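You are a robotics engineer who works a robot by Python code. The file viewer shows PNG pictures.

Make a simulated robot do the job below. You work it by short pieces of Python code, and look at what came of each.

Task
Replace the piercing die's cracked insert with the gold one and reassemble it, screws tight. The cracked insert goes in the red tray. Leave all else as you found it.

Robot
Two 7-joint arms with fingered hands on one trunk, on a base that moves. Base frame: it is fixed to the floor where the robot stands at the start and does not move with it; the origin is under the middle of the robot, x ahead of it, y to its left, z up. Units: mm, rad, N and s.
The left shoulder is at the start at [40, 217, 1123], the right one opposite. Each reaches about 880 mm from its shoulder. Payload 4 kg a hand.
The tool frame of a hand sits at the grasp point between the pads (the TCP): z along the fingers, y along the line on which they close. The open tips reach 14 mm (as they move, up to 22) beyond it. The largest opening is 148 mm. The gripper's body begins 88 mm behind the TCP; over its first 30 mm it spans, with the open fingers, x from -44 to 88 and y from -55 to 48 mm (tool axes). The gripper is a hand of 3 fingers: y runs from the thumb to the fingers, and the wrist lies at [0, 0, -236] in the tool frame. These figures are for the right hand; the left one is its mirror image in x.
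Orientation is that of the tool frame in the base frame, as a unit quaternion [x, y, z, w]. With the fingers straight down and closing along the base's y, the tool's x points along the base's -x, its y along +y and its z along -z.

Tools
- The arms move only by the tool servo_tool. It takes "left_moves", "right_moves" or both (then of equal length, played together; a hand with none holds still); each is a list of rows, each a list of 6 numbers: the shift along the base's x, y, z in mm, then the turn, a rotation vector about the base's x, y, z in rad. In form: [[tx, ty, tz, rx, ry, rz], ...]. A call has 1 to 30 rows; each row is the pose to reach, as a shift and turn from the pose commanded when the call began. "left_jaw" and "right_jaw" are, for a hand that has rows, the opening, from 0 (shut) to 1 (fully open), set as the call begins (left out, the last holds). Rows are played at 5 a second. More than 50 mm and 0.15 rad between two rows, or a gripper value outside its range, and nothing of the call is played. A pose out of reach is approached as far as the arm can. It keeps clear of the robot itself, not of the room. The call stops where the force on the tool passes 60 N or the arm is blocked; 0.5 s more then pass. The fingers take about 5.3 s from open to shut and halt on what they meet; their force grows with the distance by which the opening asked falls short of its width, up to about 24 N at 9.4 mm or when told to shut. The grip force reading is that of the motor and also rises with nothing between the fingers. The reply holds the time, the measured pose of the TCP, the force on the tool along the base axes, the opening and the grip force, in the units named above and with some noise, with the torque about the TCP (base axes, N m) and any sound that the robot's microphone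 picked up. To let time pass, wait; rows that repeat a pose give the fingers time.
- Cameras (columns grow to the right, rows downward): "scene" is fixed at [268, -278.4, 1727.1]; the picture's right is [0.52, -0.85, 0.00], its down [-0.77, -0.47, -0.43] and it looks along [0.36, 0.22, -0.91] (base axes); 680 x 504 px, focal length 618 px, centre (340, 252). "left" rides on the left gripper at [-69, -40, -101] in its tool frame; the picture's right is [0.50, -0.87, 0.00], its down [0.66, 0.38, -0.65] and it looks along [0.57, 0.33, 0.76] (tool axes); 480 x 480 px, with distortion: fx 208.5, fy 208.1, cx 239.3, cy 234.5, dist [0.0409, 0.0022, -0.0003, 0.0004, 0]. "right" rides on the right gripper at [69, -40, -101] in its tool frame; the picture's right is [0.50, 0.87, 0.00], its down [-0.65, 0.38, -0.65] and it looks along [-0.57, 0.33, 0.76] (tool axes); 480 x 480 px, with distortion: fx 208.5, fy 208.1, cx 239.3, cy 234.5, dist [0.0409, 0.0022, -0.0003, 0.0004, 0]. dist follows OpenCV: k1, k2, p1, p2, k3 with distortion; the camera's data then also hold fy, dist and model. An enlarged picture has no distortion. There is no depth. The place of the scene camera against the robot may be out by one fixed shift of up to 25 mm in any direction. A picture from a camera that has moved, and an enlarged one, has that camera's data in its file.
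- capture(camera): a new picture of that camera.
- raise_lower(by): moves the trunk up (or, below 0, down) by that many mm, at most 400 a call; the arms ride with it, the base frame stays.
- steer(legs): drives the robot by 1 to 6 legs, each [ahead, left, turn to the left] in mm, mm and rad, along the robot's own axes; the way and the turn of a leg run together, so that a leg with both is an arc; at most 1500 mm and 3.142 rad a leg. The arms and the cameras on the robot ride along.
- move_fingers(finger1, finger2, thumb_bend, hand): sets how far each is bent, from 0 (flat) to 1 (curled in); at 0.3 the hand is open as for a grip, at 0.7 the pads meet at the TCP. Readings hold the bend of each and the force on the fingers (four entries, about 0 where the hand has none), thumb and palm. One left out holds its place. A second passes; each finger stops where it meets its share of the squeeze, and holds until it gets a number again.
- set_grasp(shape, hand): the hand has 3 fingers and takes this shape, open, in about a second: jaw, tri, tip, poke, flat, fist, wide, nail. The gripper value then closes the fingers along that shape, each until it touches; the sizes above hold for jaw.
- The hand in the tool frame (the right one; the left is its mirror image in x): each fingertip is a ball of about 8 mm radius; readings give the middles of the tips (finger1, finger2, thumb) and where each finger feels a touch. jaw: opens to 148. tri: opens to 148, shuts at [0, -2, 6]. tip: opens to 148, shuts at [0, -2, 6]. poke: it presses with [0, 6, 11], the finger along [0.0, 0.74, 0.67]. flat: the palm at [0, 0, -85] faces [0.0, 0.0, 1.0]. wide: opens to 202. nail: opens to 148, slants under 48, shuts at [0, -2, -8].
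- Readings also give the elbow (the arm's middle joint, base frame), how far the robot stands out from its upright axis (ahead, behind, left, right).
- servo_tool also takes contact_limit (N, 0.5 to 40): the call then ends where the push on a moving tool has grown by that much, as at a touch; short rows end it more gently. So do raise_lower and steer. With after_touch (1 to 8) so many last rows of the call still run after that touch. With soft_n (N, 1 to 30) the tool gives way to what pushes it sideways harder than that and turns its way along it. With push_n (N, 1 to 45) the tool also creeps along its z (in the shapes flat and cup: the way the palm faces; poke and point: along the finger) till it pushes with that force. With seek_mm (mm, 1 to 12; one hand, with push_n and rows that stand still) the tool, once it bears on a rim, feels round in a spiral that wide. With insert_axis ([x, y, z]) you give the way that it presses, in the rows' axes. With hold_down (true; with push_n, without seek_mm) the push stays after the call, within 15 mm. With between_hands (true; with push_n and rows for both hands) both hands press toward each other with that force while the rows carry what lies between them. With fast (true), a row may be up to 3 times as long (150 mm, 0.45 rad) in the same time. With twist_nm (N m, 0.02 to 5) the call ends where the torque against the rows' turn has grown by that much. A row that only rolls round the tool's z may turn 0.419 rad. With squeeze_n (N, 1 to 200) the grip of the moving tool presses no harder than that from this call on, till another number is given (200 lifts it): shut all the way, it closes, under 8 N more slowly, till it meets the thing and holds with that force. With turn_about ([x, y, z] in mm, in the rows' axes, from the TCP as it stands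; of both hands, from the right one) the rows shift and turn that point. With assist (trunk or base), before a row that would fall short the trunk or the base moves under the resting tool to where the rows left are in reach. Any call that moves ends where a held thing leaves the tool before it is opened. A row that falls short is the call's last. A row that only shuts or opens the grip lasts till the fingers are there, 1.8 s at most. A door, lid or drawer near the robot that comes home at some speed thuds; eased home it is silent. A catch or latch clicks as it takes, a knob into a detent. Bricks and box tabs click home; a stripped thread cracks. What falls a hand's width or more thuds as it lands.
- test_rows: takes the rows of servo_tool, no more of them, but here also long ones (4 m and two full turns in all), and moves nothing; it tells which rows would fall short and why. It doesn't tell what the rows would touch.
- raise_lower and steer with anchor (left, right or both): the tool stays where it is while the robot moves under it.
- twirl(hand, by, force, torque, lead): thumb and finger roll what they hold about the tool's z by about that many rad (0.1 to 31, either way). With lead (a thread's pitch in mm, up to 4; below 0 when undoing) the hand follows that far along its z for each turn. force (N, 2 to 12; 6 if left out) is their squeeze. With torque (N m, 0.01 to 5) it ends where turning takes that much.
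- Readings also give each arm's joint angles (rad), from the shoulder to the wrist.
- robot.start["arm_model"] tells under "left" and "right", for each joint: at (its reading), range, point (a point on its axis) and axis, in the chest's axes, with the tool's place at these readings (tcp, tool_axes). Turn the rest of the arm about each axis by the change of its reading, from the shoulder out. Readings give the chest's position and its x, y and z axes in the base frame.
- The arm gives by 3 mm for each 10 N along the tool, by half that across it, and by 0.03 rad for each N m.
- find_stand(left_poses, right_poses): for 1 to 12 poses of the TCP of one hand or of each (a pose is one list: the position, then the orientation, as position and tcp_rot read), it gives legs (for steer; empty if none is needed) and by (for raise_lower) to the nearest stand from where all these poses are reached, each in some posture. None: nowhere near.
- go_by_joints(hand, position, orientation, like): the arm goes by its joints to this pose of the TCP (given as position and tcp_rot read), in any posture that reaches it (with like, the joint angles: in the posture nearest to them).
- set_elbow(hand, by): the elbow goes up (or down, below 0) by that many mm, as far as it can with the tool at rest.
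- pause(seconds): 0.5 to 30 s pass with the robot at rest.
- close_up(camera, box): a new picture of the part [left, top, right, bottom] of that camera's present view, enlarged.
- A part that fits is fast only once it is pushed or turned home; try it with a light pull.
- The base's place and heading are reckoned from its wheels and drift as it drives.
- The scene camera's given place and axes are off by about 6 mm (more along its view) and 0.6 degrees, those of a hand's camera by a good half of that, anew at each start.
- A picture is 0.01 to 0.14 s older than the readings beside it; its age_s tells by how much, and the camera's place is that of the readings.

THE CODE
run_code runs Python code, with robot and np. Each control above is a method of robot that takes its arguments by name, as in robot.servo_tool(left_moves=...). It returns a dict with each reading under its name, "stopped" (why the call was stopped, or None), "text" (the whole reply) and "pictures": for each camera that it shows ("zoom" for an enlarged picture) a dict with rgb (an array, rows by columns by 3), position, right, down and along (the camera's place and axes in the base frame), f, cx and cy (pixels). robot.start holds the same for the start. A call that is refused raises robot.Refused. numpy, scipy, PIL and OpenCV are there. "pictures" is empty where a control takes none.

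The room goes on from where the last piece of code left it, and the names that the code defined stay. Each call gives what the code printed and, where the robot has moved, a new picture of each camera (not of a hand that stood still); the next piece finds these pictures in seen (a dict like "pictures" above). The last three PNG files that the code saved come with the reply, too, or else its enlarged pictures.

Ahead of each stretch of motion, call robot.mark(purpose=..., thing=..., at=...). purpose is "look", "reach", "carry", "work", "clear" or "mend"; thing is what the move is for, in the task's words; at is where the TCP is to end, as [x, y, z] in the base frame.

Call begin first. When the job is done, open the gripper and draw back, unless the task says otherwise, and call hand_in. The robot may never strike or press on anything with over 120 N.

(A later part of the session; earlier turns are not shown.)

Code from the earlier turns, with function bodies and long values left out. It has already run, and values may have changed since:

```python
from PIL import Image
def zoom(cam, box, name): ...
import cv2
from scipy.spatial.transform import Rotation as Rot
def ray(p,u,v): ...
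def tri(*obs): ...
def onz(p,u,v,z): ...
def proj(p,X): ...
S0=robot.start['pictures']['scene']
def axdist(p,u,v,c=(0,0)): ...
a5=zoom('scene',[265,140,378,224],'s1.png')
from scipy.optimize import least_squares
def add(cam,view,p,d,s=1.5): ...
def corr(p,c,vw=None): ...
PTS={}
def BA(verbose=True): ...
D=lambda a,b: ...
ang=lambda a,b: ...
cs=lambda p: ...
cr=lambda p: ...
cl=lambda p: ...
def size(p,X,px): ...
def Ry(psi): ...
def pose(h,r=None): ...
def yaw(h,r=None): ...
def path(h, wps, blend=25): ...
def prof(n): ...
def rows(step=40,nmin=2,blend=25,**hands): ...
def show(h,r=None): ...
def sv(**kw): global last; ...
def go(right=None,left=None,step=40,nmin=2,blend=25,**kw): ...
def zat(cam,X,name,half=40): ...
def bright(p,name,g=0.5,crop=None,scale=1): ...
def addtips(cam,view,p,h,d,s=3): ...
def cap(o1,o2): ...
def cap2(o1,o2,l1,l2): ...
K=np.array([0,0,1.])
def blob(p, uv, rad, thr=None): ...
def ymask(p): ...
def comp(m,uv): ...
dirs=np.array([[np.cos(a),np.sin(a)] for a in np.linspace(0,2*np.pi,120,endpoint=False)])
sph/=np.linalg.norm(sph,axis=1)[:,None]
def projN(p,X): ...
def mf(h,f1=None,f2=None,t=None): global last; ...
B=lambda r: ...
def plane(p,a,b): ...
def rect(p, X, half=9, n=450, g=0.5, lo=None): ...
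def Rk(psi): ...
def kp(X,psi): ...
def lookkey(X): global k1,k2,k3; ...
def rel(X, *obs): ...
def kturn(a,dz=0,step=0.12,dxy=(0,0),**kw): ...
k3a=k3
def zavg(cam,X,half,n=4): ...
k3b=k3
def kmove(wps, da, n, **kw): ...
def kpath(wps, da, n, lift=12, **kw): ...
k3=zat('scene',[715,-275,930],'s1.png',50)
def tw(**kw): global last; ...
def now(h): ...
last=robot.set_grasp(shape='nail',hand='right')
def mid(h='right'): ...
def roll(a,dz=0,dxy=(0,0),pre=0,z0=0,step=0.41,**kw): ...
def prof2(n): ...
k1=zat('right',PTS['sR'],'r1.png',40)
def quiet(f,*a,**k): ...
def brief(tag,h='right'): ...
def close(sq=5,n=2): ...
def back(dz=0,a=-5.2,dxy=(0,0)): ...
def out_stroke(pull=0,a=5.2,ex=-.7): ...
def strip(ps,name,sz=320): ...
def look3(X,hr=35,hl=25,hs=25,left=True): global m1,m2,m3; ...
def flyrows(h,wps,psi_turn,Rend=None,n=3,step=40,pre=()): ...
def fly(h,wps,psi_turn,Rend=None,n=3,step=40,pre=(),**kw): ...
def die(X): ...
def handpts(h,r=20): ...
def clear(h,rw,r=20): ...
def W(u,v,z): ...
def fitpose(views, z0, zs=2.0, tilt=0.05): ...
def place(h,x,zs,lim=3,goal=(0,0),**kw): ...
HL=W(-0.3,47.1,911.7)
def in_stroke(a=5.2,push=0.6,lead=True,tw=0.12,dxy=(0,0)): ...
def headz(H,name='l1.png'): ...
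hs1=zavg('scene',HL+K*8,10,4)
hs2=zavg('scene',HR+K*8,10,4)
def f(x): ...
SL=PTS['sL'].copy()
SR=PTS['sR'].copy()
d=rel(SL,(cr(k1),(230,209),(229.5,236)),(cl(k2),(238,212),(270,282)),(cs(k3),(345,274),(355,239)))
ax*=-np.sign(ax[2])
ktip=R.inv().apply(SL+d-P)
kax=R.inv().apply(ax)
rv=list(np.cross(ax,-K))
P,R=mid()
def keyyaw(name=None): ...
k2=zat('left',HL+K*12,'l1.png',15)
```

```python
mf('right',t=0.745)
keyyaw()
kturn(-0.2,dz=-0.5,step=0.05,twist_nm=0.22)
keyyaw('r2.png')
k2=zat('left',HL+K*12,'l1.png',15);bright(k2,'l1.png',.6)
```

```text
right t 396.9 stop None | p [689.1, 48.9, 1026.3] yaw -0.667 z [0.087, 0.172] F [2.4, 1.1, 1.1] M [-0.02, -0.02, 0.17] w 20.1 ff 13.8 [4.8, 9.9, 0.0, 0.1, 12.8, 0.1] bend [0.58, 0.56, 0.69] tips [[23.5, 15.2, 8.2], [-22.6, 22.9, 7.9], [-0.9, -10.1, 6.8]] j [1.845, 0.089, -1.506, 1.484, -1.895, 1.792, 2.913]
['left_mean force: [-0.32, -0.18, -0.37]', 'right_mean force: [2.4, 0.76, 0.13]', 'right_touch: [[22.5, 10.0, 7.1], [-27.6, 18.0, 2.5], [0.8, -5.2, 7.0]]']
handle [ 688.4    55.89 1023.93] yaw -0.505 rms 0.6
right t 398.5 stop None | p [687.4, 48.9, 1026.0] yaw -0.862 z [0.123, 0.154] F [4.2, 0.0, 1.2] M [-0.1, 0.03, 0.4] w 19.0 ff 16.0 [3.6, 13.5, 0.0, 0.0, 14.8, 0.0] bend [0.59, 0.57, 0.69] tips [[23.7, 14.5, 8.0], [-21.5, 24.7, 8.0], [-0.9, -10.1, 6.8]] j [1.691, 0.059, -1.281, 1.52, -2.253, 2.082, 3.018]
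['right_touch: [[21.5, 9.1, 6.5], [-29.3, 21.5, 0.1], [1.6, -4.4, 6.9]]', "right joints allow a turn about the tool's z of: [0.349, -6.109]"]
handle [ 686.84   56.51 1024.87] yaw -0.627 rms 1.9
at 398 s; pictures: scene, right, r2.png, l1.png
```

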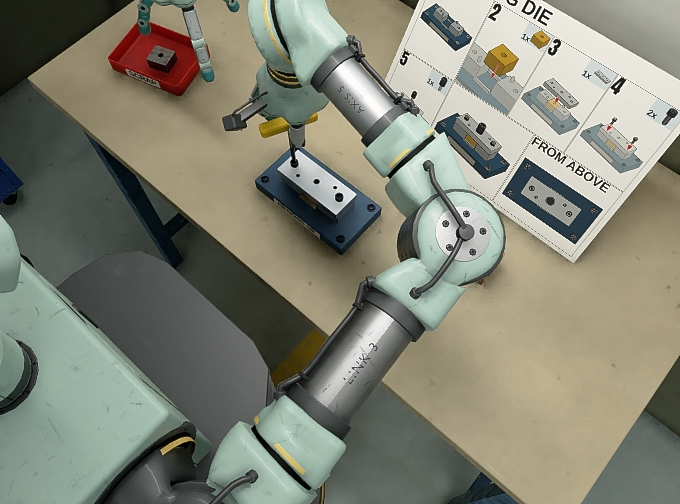

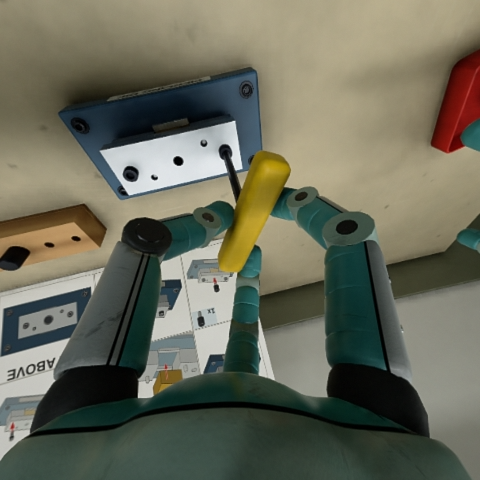

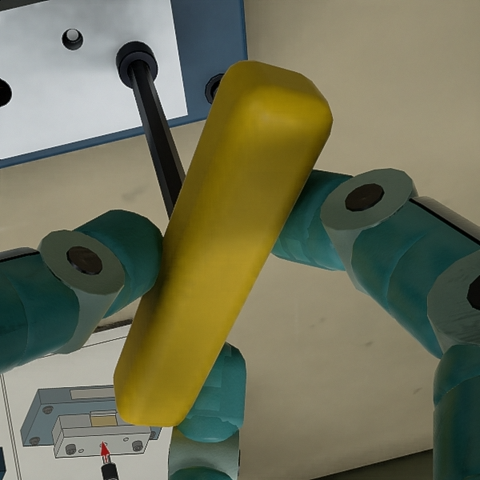

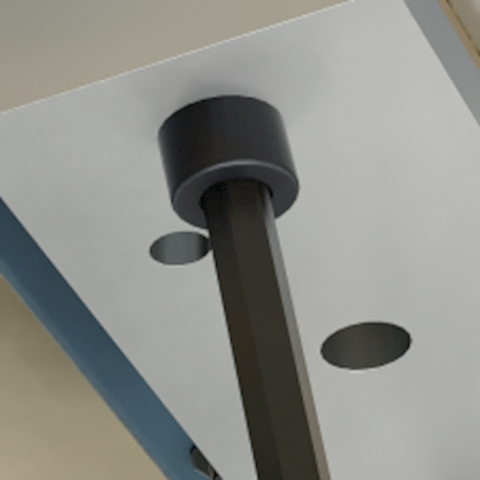

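```python
from scipy.ndimage import map_coordinates, gaussian_filter
def edge_shift(p,S,angs=np.radians(np.arange(40,141,2))):
    # sub-pixel place of the head's lower outline, in base-picture pixels
    s=p['f']/618.;c=proj(cs(S0),S-K*8);g=gaussian_filter(p['rgb'].astype(float).mean(2),s/6*0.7);out=[]
    for a in angs:
        r=np.linspace(2.6,5.6,121);u=(c[0]+r*np.cos(a)-340)*s+p['cx'];v=(c[1]+r*np.sin(a)*.87-252)*s+p['cy']
        pr=map_coordinates(g,[v-.5,u-.5],order=1);gr=np.gradient(pr);gr=np.clip(gr-0.4*gr.max(),0,None);out.append((gr*r).sum()/gr.sum())
    k=(proj(cs(S0),S+K)-proj(cs(S0),S))[1]
    return np.mean(out)*.87/np.mean(np.sin(angs))/k
cur=zoom('scene',[265,140,378,224],'s1.png')
print('left  start',edge_shift(a5,SL),'0.36',edge_shift(k3a,SL),'0.76',edge_shift(k3b,SL),'finger',edge_shift(hs1,SL),'now',edge_shift(cur,SL),edge_shift(zavg('scene',HL+K*8,10,3),SL),edge_shift(zavg('scene',HL+K*12,18,3),SL))
print('right start',edge_shift(a5,SR),'finger',edge_shift(hs2,SR),'now',edge_shift(cur,SR))
hh=zoom('scene',[240,95,335,165],'s2.png')
```

```text
left  start -11.226384293794583 0.36 -11.959101808198573 0.76 -12.063826067058566 finger -11.355128774774544 now -11.416338542262038 -11.71651262540904 -11.60079412756209
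right start -12.943208324858725 finger -13.061769315218875 now -13.032508117197835
at 398 s; pictures: s1.png, s2.png
```

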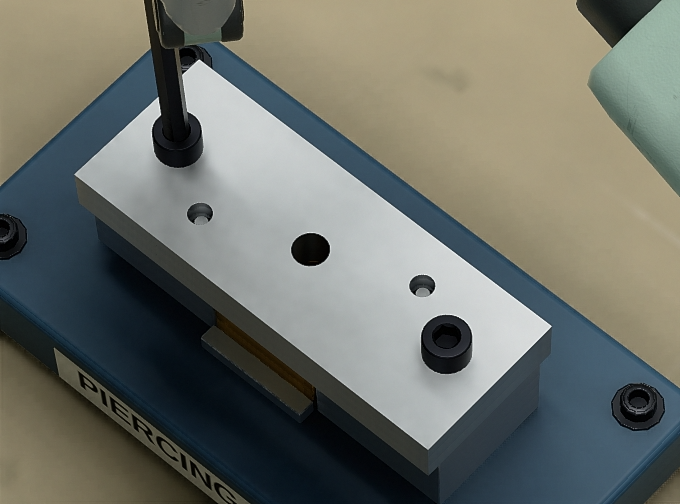

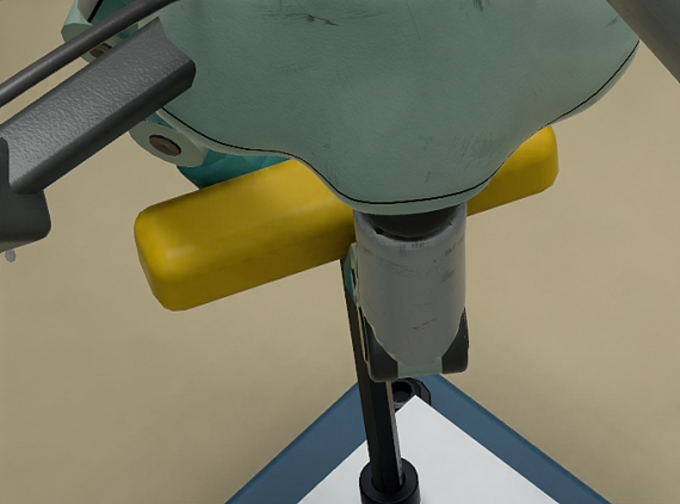

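```python
def edges(p,cx,cy,cols,down=True,span=45):
    g=p['rgb'].astype(float).mean(2);out=[]
    for x in cols:
        col=g[cy:cy+span,cx+x] if down else g[cy:cy-span:-1,cx+x]
        i=np.argmax(np.diff(col));lo=col[max(i-5,0):i-2].mean();hi=col[i+4:i+7].mean();w=col[i-2:i+4]
        out.append(i-2+((hi-w)/(hi-lo)).sum())
    return np.mean(out)*(1 if down else -1)
cur=[robot.close_up(camera='scene',box=[265,140,378,224])['pictures']['zoom'] for i in range(3)]
cols=range(-17,18)
for nm,p in [('start',a5)]+[('now',c) for c in cur]:
    print(nm,'L low %.2f'%edges(p,178,145,cols),'R low %.2f'%edges(p,447,352,cols),'R up %.2f'%edges(p,447,338,cols,False))
print('px per mm of height',(proj(cs(a5),SR+K)-proj(cs(a5),SR))[1])
m=ymask(hh);ys,xs=np.nonzero(m);s_=np.c_[xs,ys];q=cs(hh);hs,rr=np.array([42.8,8.95,8.75]),5.1
cor=np.array([[i,j,k] for i in(-1,1) for j in(-1,1) for k in(-1,1)])*(hs-rr)
def f(x):
    X=(Rot.from_rotvec([0,0,x[3]]).apply(cor)[:,None]+rr*sph[None]).reshape(-1,3)+x[:3]
    return np.r_[(projN(q,X)@dirs.T).max(0)-(s_@dirs.T).max(0)-.3,(x[2]-1024)*5]
s=least_squares(f,[688,56,1024,-.6],loss='soft_l1');print(s.x.round(3).tolist(),s.fun.std())
```

```text
start L low 20.53 R low 20.04 R up -22.16
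now L low 20.94 R low 20.10 R up -22.16
now L low 20.95 R low 20.09 R up -22.16
now L low 20.95 R low 20.10 R up -22.15
px per mm of height -1.9835205450928015
[692.141, 61.514, 1014.619, -0.666] 8.64035931924197
at 398 s; pictures: 897_zoom.png, 898_zoom.png, 899_zoom.png
```

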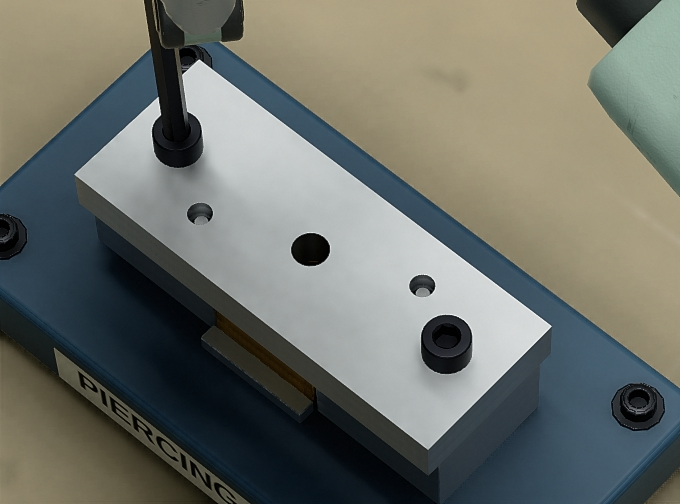

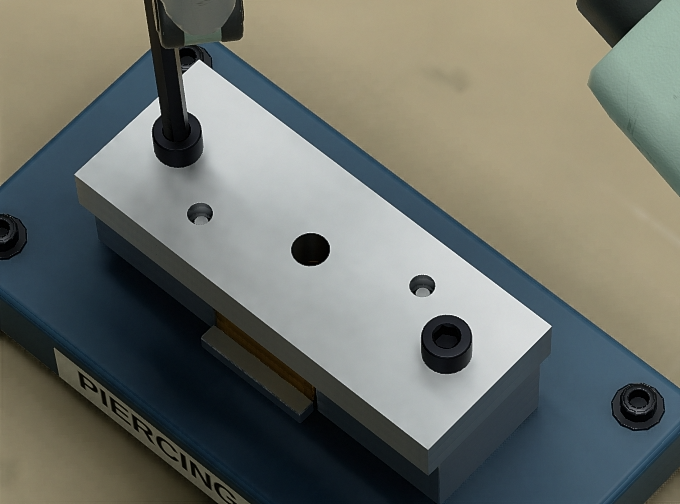

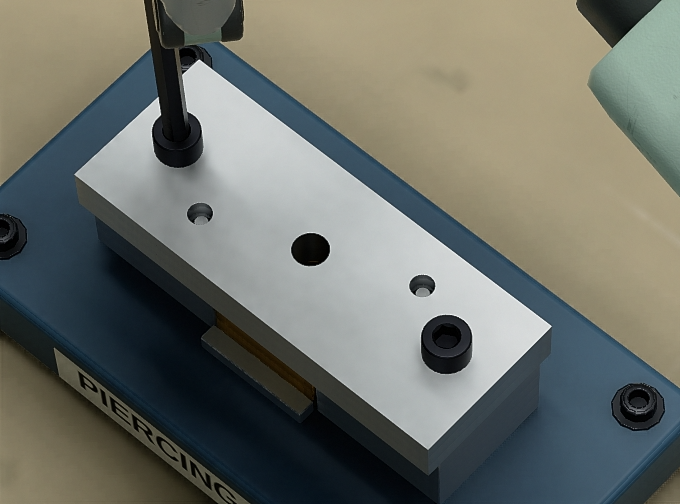

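```python
def keyyaw(name=None):
    p=robot.close_up(camera='right',box=[180,130,340,290])['pictures']['zoom'];m=cv2.morphologyEx(ymask(p),cv2.MORPH_OPEN,cv2.getStructuringElement(cv2.MORPH_ELLIPSE,(25,25)))
    n,l,st,_=cv2.connectedComponentsWithStats(m);i=1+np.argmax(st[1:,4]);ys,xs=np.nonzero(l==i);s_=np.c_[xs,ys]
    P,R=now('right');q=cr(p);hs,rr=np.array([42.8,8.95,8.75]),5.1
    cor=np.array([[i,j,k] for i in(-1,1) for j in(-1,1) for k in(-1,1)])*(hs-rr)
    def f(x):
        X=((Rot.from_rotvec([x[4],x[5],0])*Rot.from_rotvec([0,0,x[3]])).apply(cor)[:,None]+rr*sph[None]).reshape(-1,3)+x[:3]
        return np.r_[(projN(q,X)@dirs.T).max(0)-(s_@dirs.T).max(0)-.3,x[4:]/0.03]
    s=least_squares(f,np.r_[P+R.apply([0,8,6]),yaw('right'),0,0]);print('handle',s.x[:3],'yaw %.3f'%s.x[3],'tilt',s.x[4:].round(3).tolist(),'rms %.1f'%s.fun.std())
    if name: Image.fromarray(p['rgb']).save(name)
    return s.x
keyyaw()
kturn(-0.16,dz=-0.4,step=0.055,dxy=(2.5,0.8),twist_nm=0.25)
keyyaw('r2.png')
k2=zat('left',HL+K*12,'l1.png',15);bright(k2,'l1.png',.6)
p=zoom('scene',[265,140,378,224],'s1.png');print('L low %.2f'%edges(p,178,145,cols),'R low %.2f'%edges(p,447,352,cols))
```

```text
handle [ 687.7    56.57 1022.82] yaw -0.643 tilt [0.004, -0.013] rms 0.3
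right t 399.5 stop None | p [686.4, 49.4, 1026.2] yaw -1.019 z [0.142, 0.133] F [3.6, -1.3, 1.3] M [-0.15, 0.11, 0.48] w 18.9 ff 17.2 [3.2, 14.8, 0.0, 0.0, 17.2, 0.1] bend [0.59, 0.57, 0.69] tips [[23.3, 14.7, 8.1], [-21.5, 24.7, 8.0], [-0.9, -10.1, 6.8]] j [1.574, 0.003, -1.121, 1.529, -2.587, 2.36, 3.004]
['right_touch: [[21.0, 8.3, 7.1], [-30.5, 23.3, -1.9], [0.8, -4.9, 6.9]]', "right joints allow a turn about the tool's z of: [0.175, -6.283]"]
handle [ 688.44   57.8  1024.5 ] yaw -0.766 tilt [0.011, -0.003] rms 0.4
L low 20.82 R low 20.12
at 399 s; pictures: scene, right, r2.png, l1.png, s1.png
```

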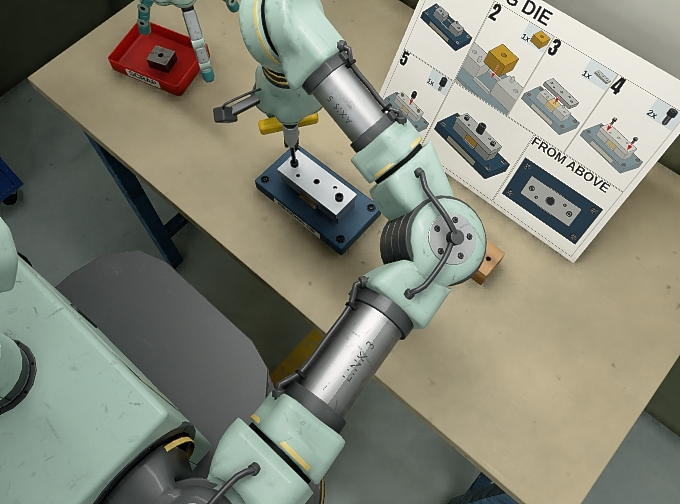

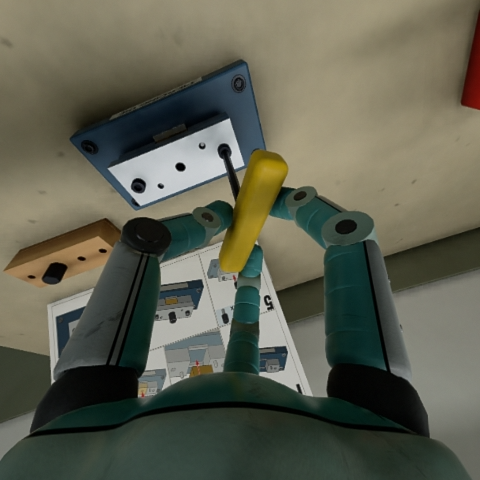

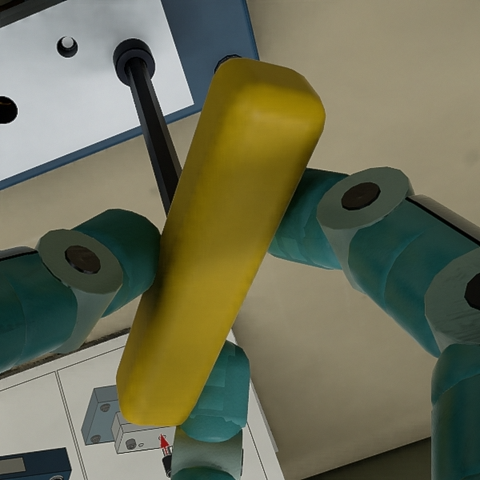

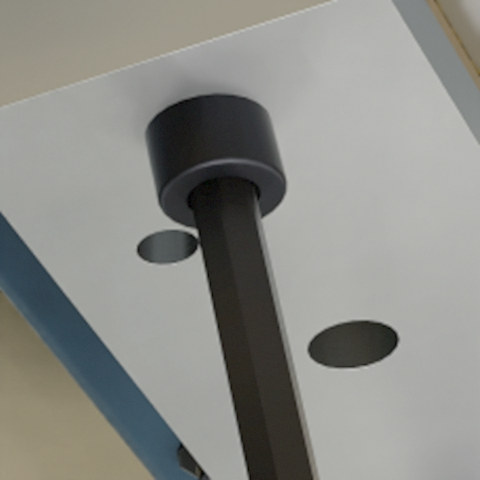

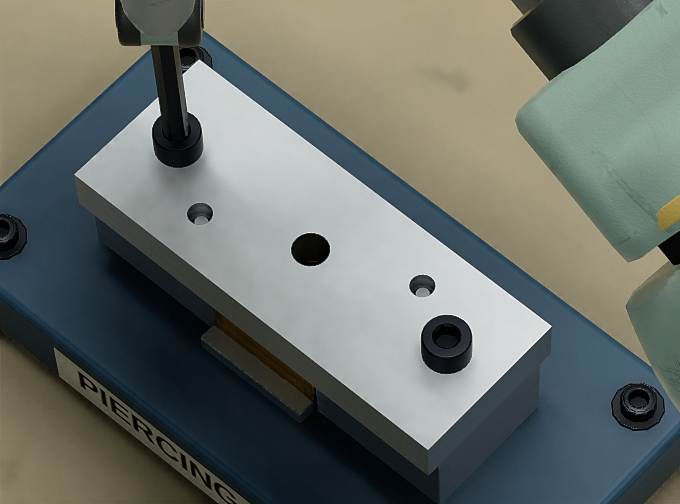

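```python
kturn(0.25,dz=0.3,step=0.09,dxy=(0.3,0))
keyyaw('r2.png')
p=zoom('scene',[265,140,378,224],'s1.png');print('L low %.2f'%edges(p,178,145,cols),'R low %.2f'%edges(p,447,352,cols))
```

```text
right t 400.6 stop None | p [691.0, 48.7, 1026.5] yaw -0.783 z [0.109, 0.162] F [-0.1, -0.8, -0.2] M [-0.03, -0.03, 0.03] w 20.3 ff 13.7 [5.9, 7.9, 0.0, 0.0, 14.1, 0.0] bend [0.59, 0.57, 0.69] tips [[21.8, 17.8, 8.4], [-24.8, 20.2, 8.7], [-0.9, -10.1, 6.8]] j [1.583, 0.017, -1.131, 1.496, -2.499, 2.299, 2.786]
['right_touch: [[20.6, 12.0, 6.7], [-25.2, 15.4, 8.4], [-0.3, -4.2, 7.0]]', "right joints allow a turn about the tool's z of: [0.349, -5.934]"]
handle [ 690.68   58.08 1024.49] yaw -0.707 tilt [0.015, 0.015] rms 0.4
L low 20.90 R low 20.11
at 401 s; pictures: scene, right, r2.png, s1.png
```

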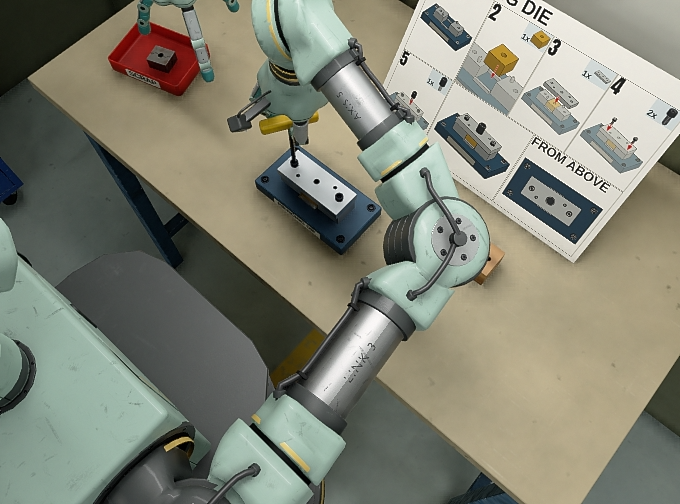

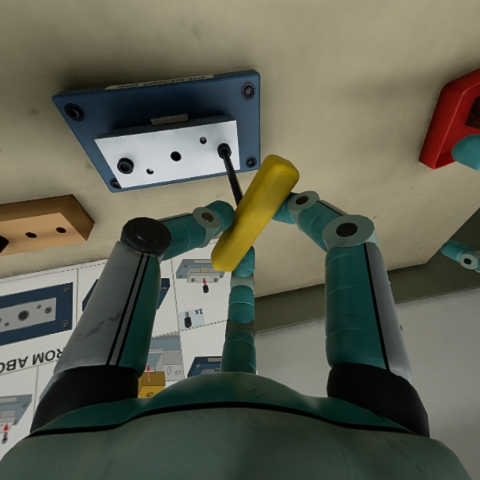

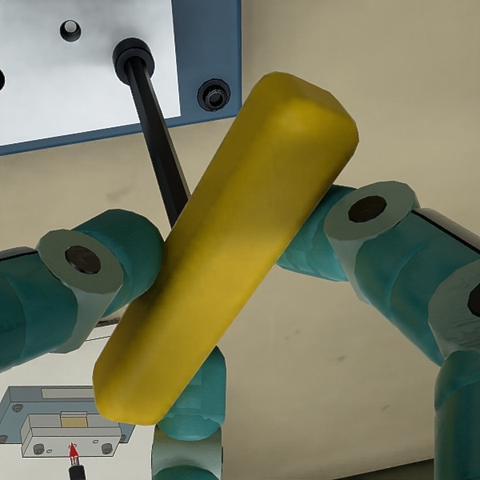

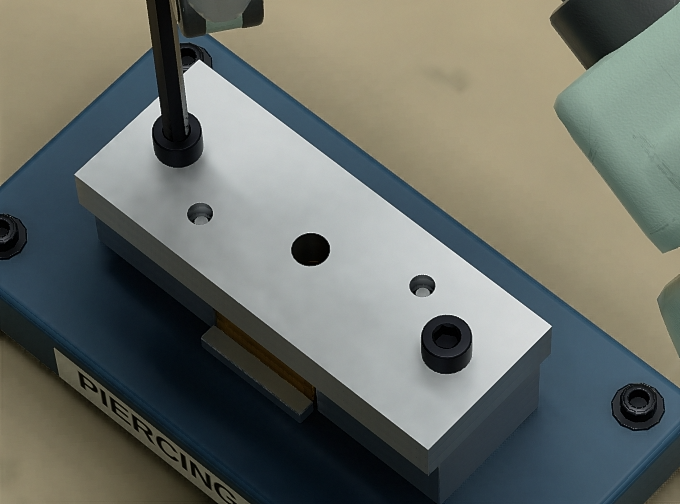

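```python
P,R=mid();ktip=R.inv().apply(SL-K*4.6-P);kax=R.inv().apply(-K);print(ktip,kax)
robot.mark(purpose="carry", thing="hex key to the right screw", at=[685,-32,1026])
kmove([SL+K*8,SR+K*7],1.894+0.707,21)
lookkey(SR+K*4);xh=keyyaw()
```

```text
[  1.87 -15.45 110.47] [-0.04 -0.19  0.98]
right t 405.7 stop None | p [678.7, -26.9, 1037.8] yaw 1.818 z [-0.181, -0.081] F [-0.4, 1.0, -0.7] M [0.17, 0.01, 0.01] w 20.8 ff 15.0 [6.9, 7.5, 0.1, 0.0, 14.9, 0.0] bend [0.59, 0.58, 0.68] tips [[21.1, 18.5, 7.7], [-23.2, 18.1, 8.4], [-0.9, -10.1, 6.8]] j [1.929, 0.038, -1.667, 1.213, -1.902, 2.238, -0.047]
['right_touch: [[20.9, 13.2, 7.0], [-22.7, 13.3, 6.8], [-0.1, -5.7, 6.5]]', "right joints allow a turn about the tool's z of: [3.316, -2.967]"]
tip [673.84 -33.95 926.57] [array([252.16, 271.14]), array([232.75, 258.53]), array([327.65, 236.33])]
handle [ 677.07  -33.09 1027.65] yaw 1.835 tilt [0.04, -0.0] rms 0.4
at 410 s; pictures: scene, right, r1.png, l1.png, s1.png
```

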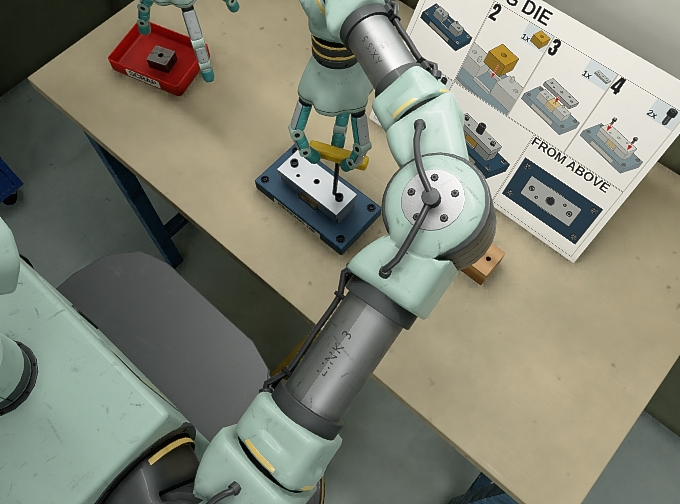

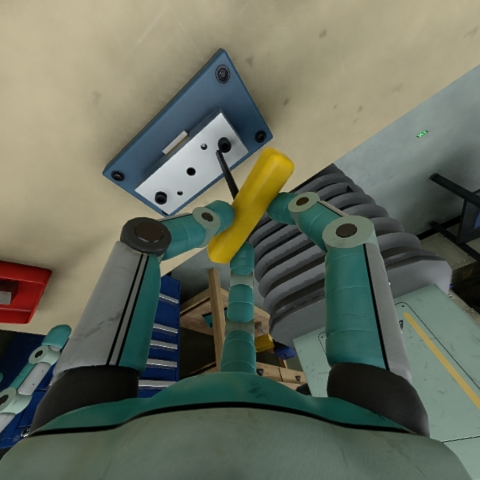

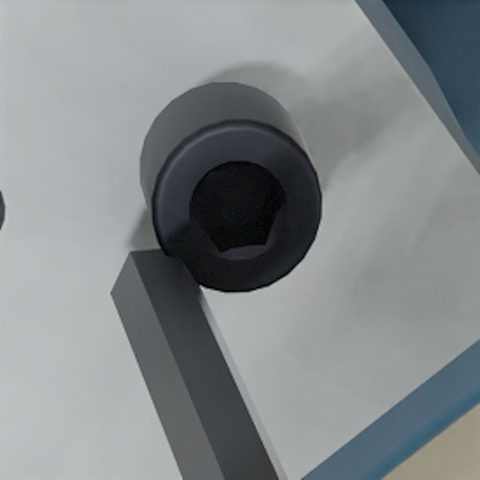

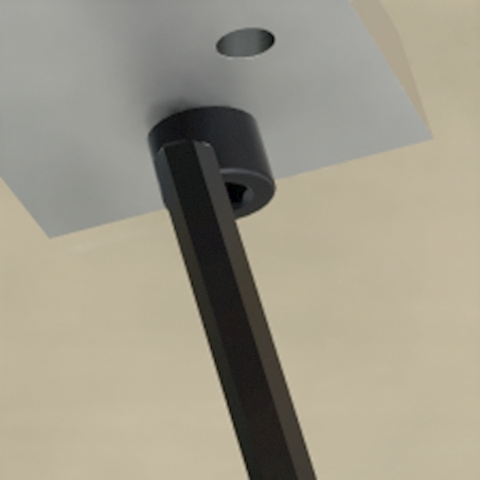

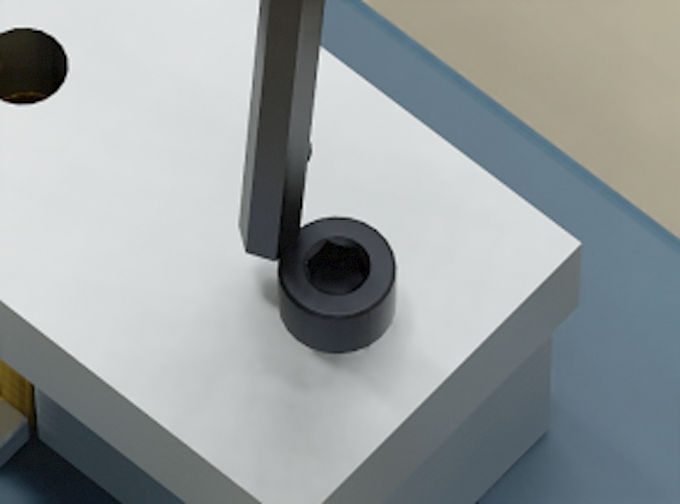

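```python
d=rel(SR,(cr(k1),(238,210),(156,290)),(cl(k2),(221,194),(187,155)),(cs(k3),(337,264),(269,232)))
robot.mark(purpose="mend", thing="hex key", at=list(map(float,mid()[0]+[0,1,8])))
sv(right_moves=[[0,5,2,0,0,0],[0,5,7,0,0,0],[0,1,8.5,0,0,0]])
lookkey(SR+K*4);xh=keyyaw()
P,R=now('right');print(R.inv().apply(xh[:3]-P))
hs1=zavg('scene',HL+K*8,10,4);hs3=zavg('right',HL+K*8,12,4)
```

```text
rel [ 0.33  8.94 -1.14] res [ 0.5 -0.5 -1.6 -0.2  0.6 -1.6]
right t 415.7 stop None | p [679.6, -25.9, 1046.4] yaw 1.815 z [-0.181, -0.086] F [-0.5, -0.1, -0.6] M [0.02, 0.01, 0.02] w 20.7 ff 13.4 [6.6, 7.3, 0.0, 0.0, 13.8, 0.0] bend [0.59, 0.58, 0.68] tips [[21.1, 18.5, 7.7], [-23.2, 18.1, 8.4], [-0.9, -10.1, 6.8]] j [1.95, 0.03, -1.676, 1.196, -1.895, 2.253, -0.065]
['right_touch: [[21.2, 13.3, 6.9], [-23.5, 13.1, 7.5], [-0.4, -4.7, 7.0]]', "right joints allow a turn about the tool's z of: [3.491, -2.967]"]
tip [674.81 -33.59 935.21] [array([256.75, 312.01]), array([257.54, 327.65]), array([329.27, 187.8 ])]
handle [ 676.17  -33.37 1035.2 ] yaw 1.831 tilt [-0.007, 0.014] rms 0.4
[ 4.73  3.08 11.89]
at 416 s; pictures: scene, right, r1.png, l1.png, s1.png
```

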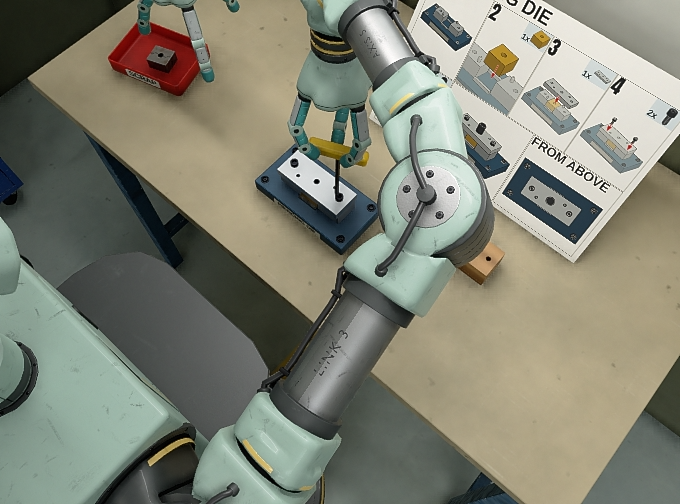

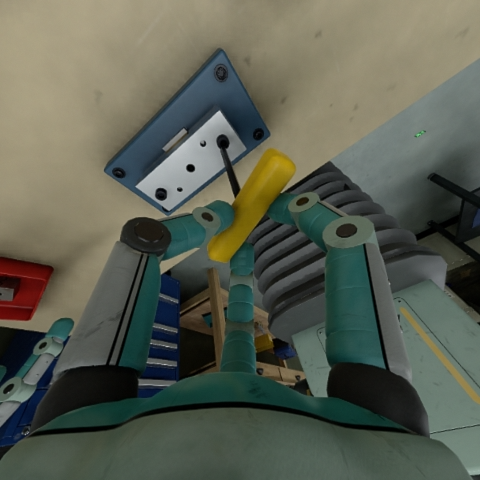

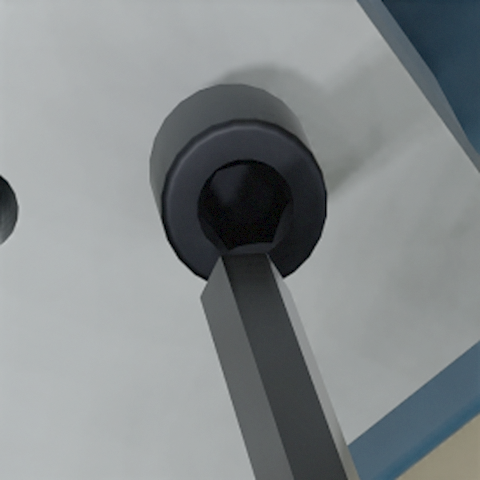

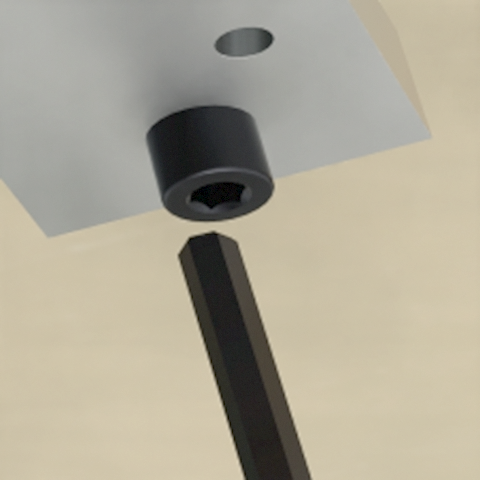

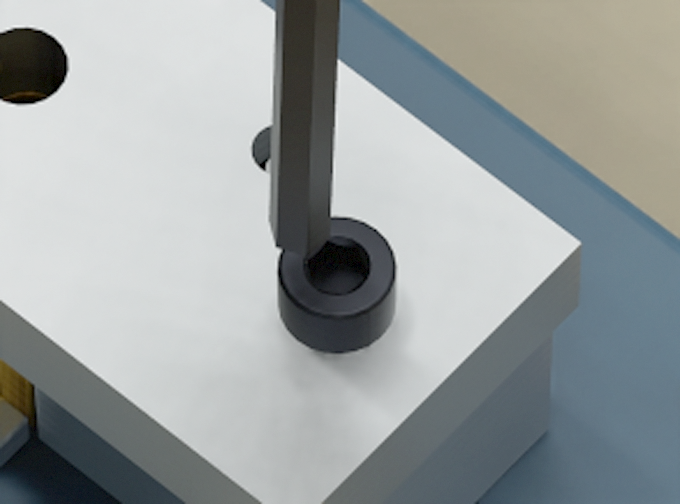

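```python
d=rel(SR,(cr(k1),(245,208),(245,294)),(cl(k2),(219,193),(208,248)),(cs(k3),(337,264),(300,227)))
ax=np.linalg.svd(np.array([plane(cr(k1),(245,294),(307,478)),plane(cl(k2),(208,248),(277,478)),plane(cs(k3),(300,227),(308,2))]))[2][2];ax*=-np.sign(ax[2]);print(ax.round(3).tolist())
P,R=mid();ktip=R.inv().apply(SR+d-P);kax=R.inv().apply(ax);print(ktip,kax)
assert np.linalg.norm(d[:2])<5
robot.mark(purpose="carry", thing="hex key into the right screw", at=list(map(float,P-d-K*5)))
rv=list(np.cross(ax,-K)+K*0.06)
sv(right_moves=[[-d[0],-d[1],z]+rv for z in (-.5,-d[2]+3.5,-d[2]+1.5,-d[2]-.5,-d[2]-2,-d[2]-3.5,-d[2]-5,-d[2]-6.5,-d[2]-8)],contact_limit=4,turn_about=list(map(float,R.apply(ktip))))
P,R=mid();print(P+R.apply(ktip)-SR)
k2=zat('left',SR+K*4,'l1.png',15);bright(k2,'l1.png',.6);k3=zat('scene',SR+K*4,'s1.png',18);bright(k3,'s1.png',.6);keyyaw()
Image.fromarray(np.hstack([rect(cr(hs3),HL+K*8,lo=70,g=.6),rect(cs(hs1),HL+K*8,lo=70,g=.6)])).save('hex.png')
```

```text
rel [-1.72  3.48  7.35] res [-0.   1.2  0.4 -0.7  1.5  0.3]
[-0.024, 0.013, -1.0]
[ -1.88 -15.76 118.4 ] [-0.06 -0.18  0.98]
right t 418.0 stop stopped in row 9 (right hand): the force on the tool changed by as much as was asked; the commanded pose now lies on the row's line, as far along as the tool got | p [676.3, -26.9, 1034.7] yaw 1.871 z [-0.151, -0.104] F [-0.9, -0.1, 1.3] M [-0.01, 0.04, 0.01] w 20.7 ff 14.7 [6.8, 7.4, 0.0, 0.0, 14.5, 0.0] bend [0.59, 0.58, 0.68] tips [[21.1, 18.5, 7.7], [-23.2, 18.1, 8.4], [-0.5, -10.5, 5.2]] j [1.934, 0.045, -1.669, 1.264, -1.913, 2.211, -0.054]
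['right_touch: [[20.5, 13.8, 7.5], [-22.9, 12.8, 6.2], [0.4, -5.1, 5.6]]', "right joints allow a turn about the tool's z of: [3.491, -2.967]", "stopped in row 9 (right hand): the force on the tool changed by as much as was asked; the commanded pose now lies on the row's line, as far along as the tool got"]
[-0.99  1.59 -3.92]
handle [ 674.95  -33.99 1025.11] yaw 1.886 tilt [-0.027, -0.015] rms 0.5
at 422 s; pictures: scene, right, l1.png, s1.png, hex.png
```

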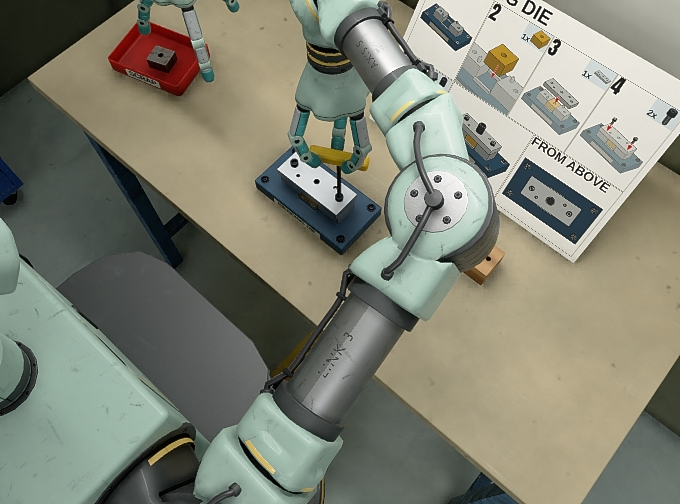

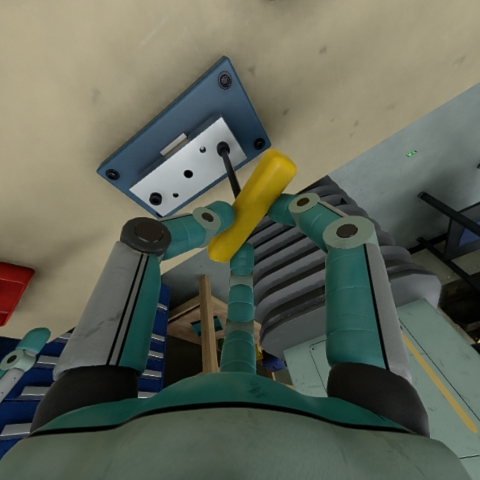

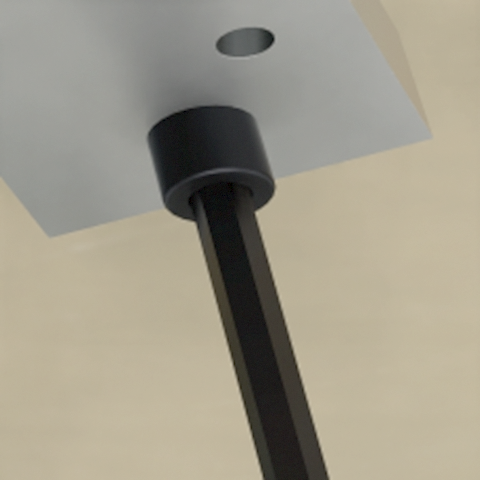

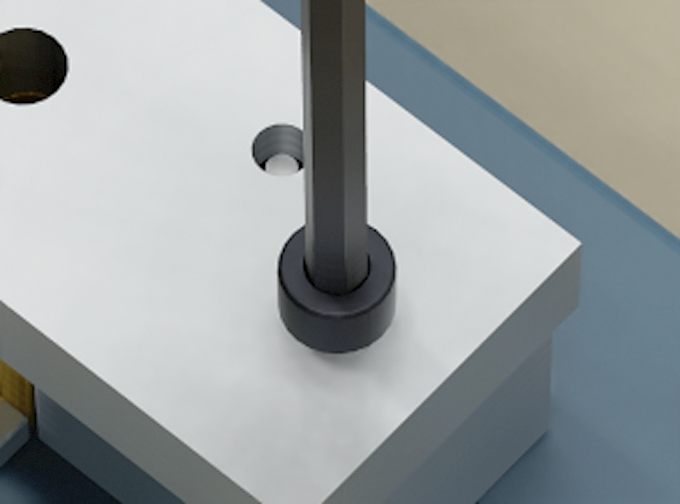

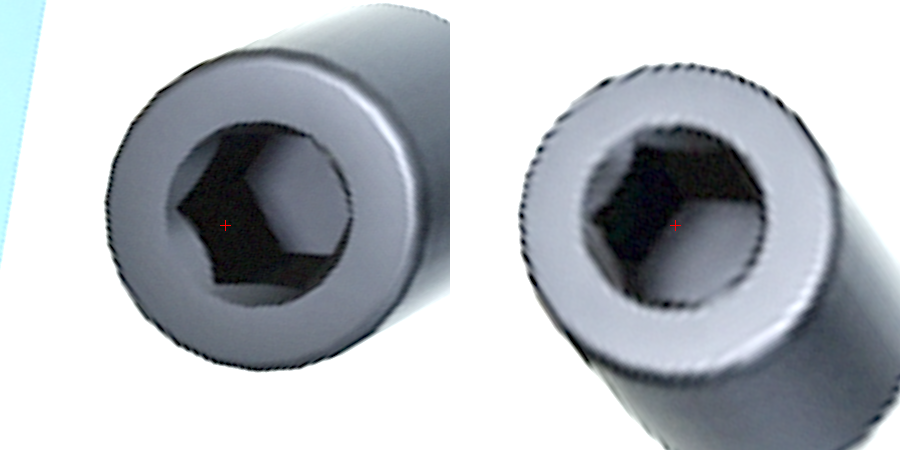

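```python
robot.mark(purpose="work", thing="tighten the right screw", at=[675,-35,1029])
RS=37;Mt=np.array([-RS*.433,-RS*.25,0])
def span_pose(Cxy,psi,z=1029.3): return np.r_[(np.r_[Cxy[:2],0]-Ry(psi).apply(Mt))[:2],z],Ry(psi)
def torque(S):
    P,R=mid();F=np.array(last.get('right_mean force',last['right_force']));r=(P-S)/1000
    return last['right_moment'][2]+r[0]*F[1]-r[1]*F[0]
def keyyaw(name=None,S=None,phi=None):
    p=robot.close_up(camera='right',box=[130,125,330,325])['pictures']['zoom'];m=cv2.morphologyEx(ymask(p),cv2.MORPH_OPEN,cv2.getStructuringElement(cv2.MORPH_ELLIPSE,(19,19)))
    n,l,st,_=cv2.connectedComponentsWithStats(m);i=1+np.argmax(st[1:,4]);s_=cv2.convexHull(np.argwhere(l==i)[:,::-1].astype(np.int32))[:,0]
    P,R=now('right');q=cr(p);hs,rr=np.array([42.8,8.95,8.75]),5.1
    cor=np.array([[i,j,k] for i in(-1,1) for j in(-1,1) for k in(-1,1)])*(hs-rr);dd=dirs[::2];sp=sph[:200]
    def f(x):
        X=((Rot.from_rotvec([x[4],x[5],0])*Rot.from_rotvec([0,0,x[3]])).apply(cor)[:,None]+rr*sp[None]).reshape(-1,3)+x[:3]
        return np.r_[(projN(q,X)@dd.T).max(0)-(s_@dd.T).max(0)-.2,x[4:]/0.03]
    s=least_squares(f,np.r_[P+R.apply([0,0,6]),yaw('right'),0,0],max_nfev=40);print('handle',s.x[:3],'yaw %.3f'%s.x[3],'tilt',s.x[4:].round(3).tolist(),'rms %.1f'%s.fun.std())
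    if name: Image.fromarray(p['rgb']).save(name)
    return s.x
mf('right',B(RS),B(RS),B(RS))
xh=keyyaw('r2.png')
hh=zat('scene',SR+K*70,'s1.png',45)
```

```text
right t 422.9 stop None | p [676.3, -27.0, 1034.3] yaw 1.874 z [-0.15, -0.107] F [0.3, 0.6, 0.2] M [-0.01, 0.02, -0.01] w 50.5 ff 0.0 [0.0, 0.0, 0.1, 0.1, 0.0, 0.0] bend [0.54, 0.54, 0.54] tips [[32.0, 19.8, 5.6], [-32.4, 19.1, 6.4], [-0.1, -38.1, 6.2]] j [1.934, 0.045, -1.669, 1.265, -1.913, 2.211, -0.052]
['left_mean force: [0.13, -0.1, 0.18]', 'right_mean force: [0.08, -0.03, 0.33]']
handle [ 677.16  -33.44 1024.75] yaw 1.880 tilt [-0.017, -0.006] rms 0.3
at 425 s; pictures: scene, right, r2.png, s1.png
```

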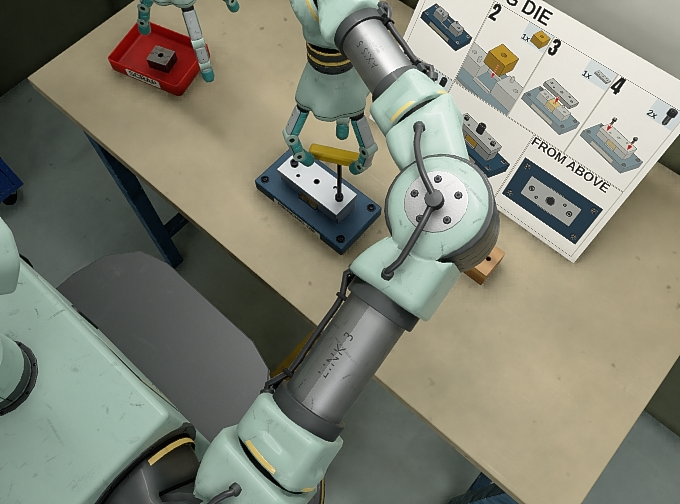

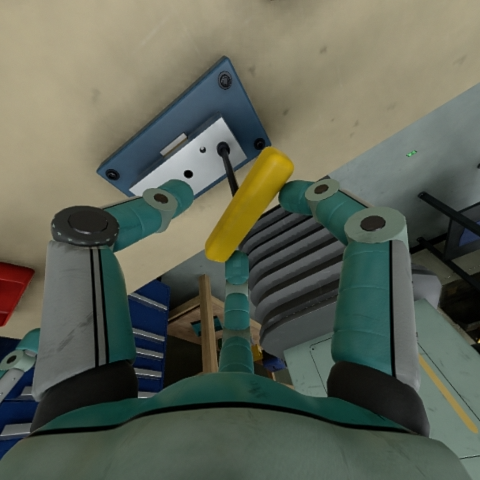

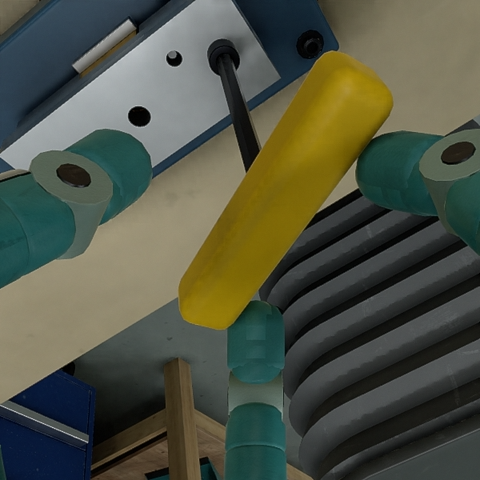

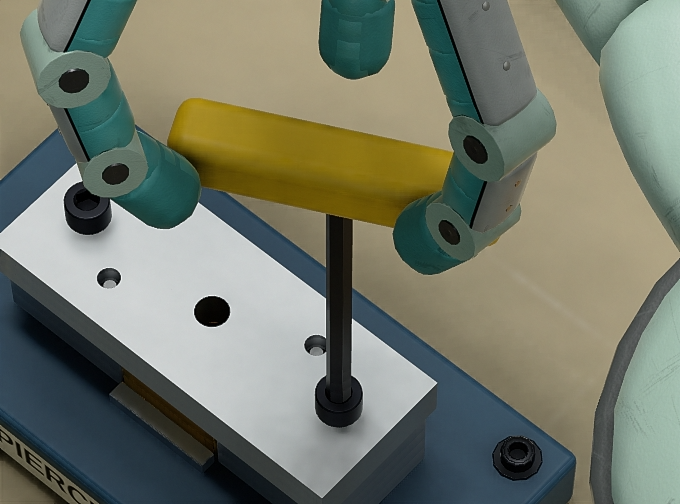

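```python
def sturn(S,a,step=0.1,dxy=(0,0),dz=0,**kw):
    P,R=mid();n=int(np.ceil(abs(a)/step));T=R.apply(Mt)
    quiet(sv,right_moves=[[dxy[0]*f,dxy[1]*f,dz*f,0,0,a*f] for f in np.arange(1,n+1)/n],turn_about=[float(T[0]),float(T[1]),0],**kw)
    brief('turn');P,R=mid();print('  torque %.2f'%torque(S),'mid point off',(P+R.apply(Mt)-S)[:2].round(1),last['right_fingertips'],'j7',last['right_joint angles'][6])
tg,Rt=span_pose(SR+[.7,.3,0],xh[3]-0.33)
quiet(go,right=[(tg,Rt)],step=30,nmin=5);brief('set');keyyaw()
sturn(SR,-1.65,step=0.13,twist_nm=0.35)
xh=keyyaw('r2.png')
p=zoom('scene',[265,140,378,224],'s1.png');print('L low %.2f'%edges(p,178,145,cols),'R low %.2f'%edges(p,447,352,cols))
```

```text
set t 428.5 p [ 667.4  -50.7 1030.8] yaw 1.55 F [-0.3, -0.1, -0.5] M [0.02, -0.01, 0.0] w 50.5 [0.1, 0.1, 0.0, 0.0, 0.1, 0.1] touch None None 
handle [ 674.56  -34.44 1022.92] yaw 1.866 tilt [0.015, -0.004] rms 0.3
turn t 431.2 p [ 657.8  -31.2 1029.7] yaw 0.31 F [0.0, 0.2, 0.6] M [-0.01, -0.03, 0.03] w 50.3 [0.1, 0.7, 0.0, 0.0, 0.5, 0.0] touch [None, [-39.6, 13.6, 2.0], [3.5, -31.0, 6.0]] stopped in row 11 (right hand): the torque grew by the amount asked; the commanded pose is now the measured one ['stopped in row 11 (right hand): the torque grew by the amount asked; the commanded pose is now the measured one']
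  torque 0.03 mid point off [ 1.2 -0.5] [[32.4, 19.0, 5.4], [-33.1, 18.7, 6.5], [-0.1, -38.1, 6.2]] j7 1.703
handle [ 678.51  -34.34 1022.54] yaw 0.820 tilt [0.017, 0.021] rms 0.7
code109:6: RuntimeWarning: Mean of empty slice.
  i=np.argmax(np.diff(col));lo=col[max(i-5,0):i-2].mean();hi=col[i+4:i+7].mean();w=col[i-2:i+4]
numpy/_core/_methods.py:144: RuntimeWarning: invalid value encountered in scalar divide
  ret = ret.dtype.type(ret / rcount)
L low nan R low 20.49
at 431 s; pictures: scene, right, r2.png, s1.png
```

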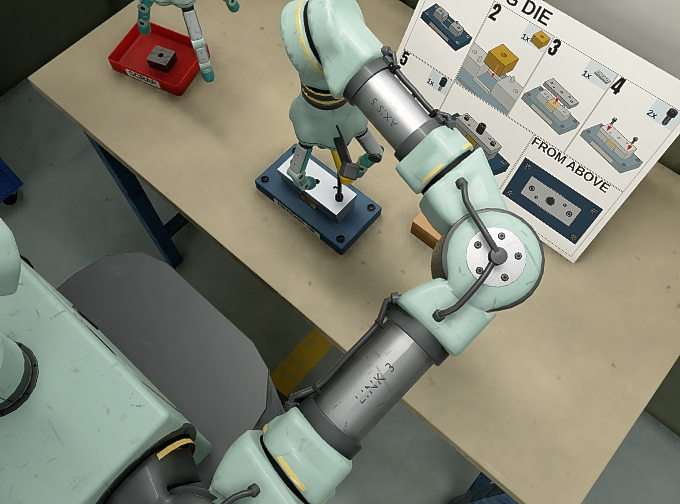

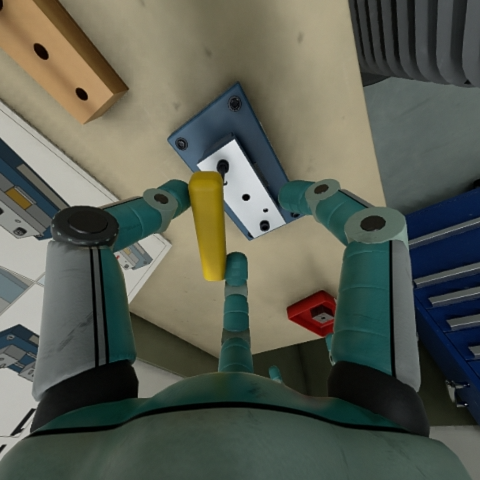

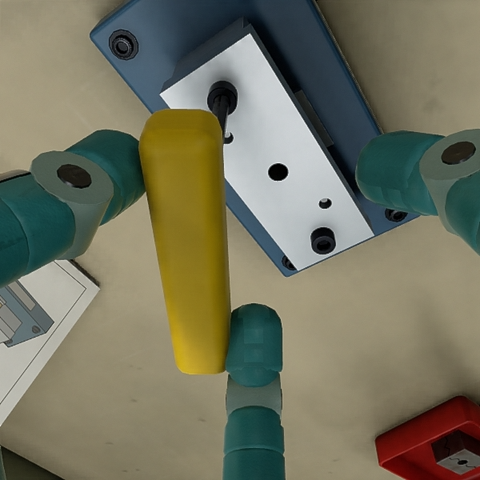

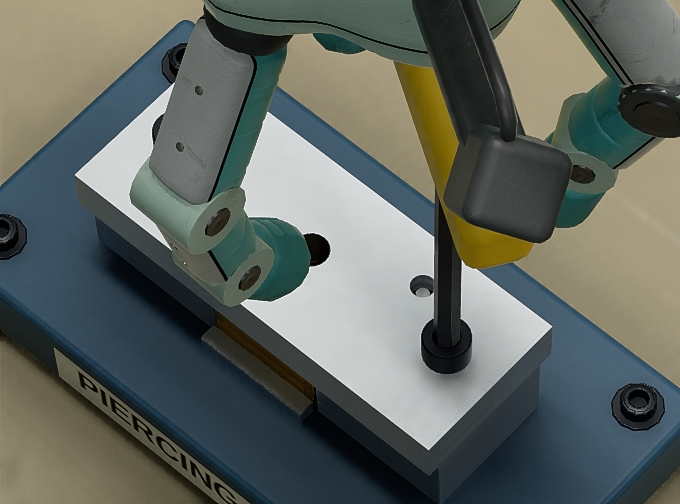

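```python
sturn(SR,-0.6,step=0.1,dz=-1,dxy=(-.6,.3),twist_nm=0.9)
xh=keyyaw('r2.png')
```

```text
turn t 433.0 p [ 663.   -21.  1028.3] yaw -0.28 F [0.8, -0.2, 1.5] M [-0.05, -0.11, 0.18] w 51.5 [0.0, 2.7, 0.0, 0.1, 3.4, 0.0] touch [None, [-41.7, 20.6, -5.3], [4.1, -34.1, 6.5]] None 
  torque 0.17 mid point off [1.1 0.3] [[32.4, 19.0, 5.4], [-29.2, 22.0, 6.8], [0.2, -38.9, 5.7]] j7 2.238
handle [ 676.62  -34.93 1020.64] yaw 0.334 tilt [0.026, -0.005] rms 0.9
at 433 s; pictures: scene, right, r2.png
```

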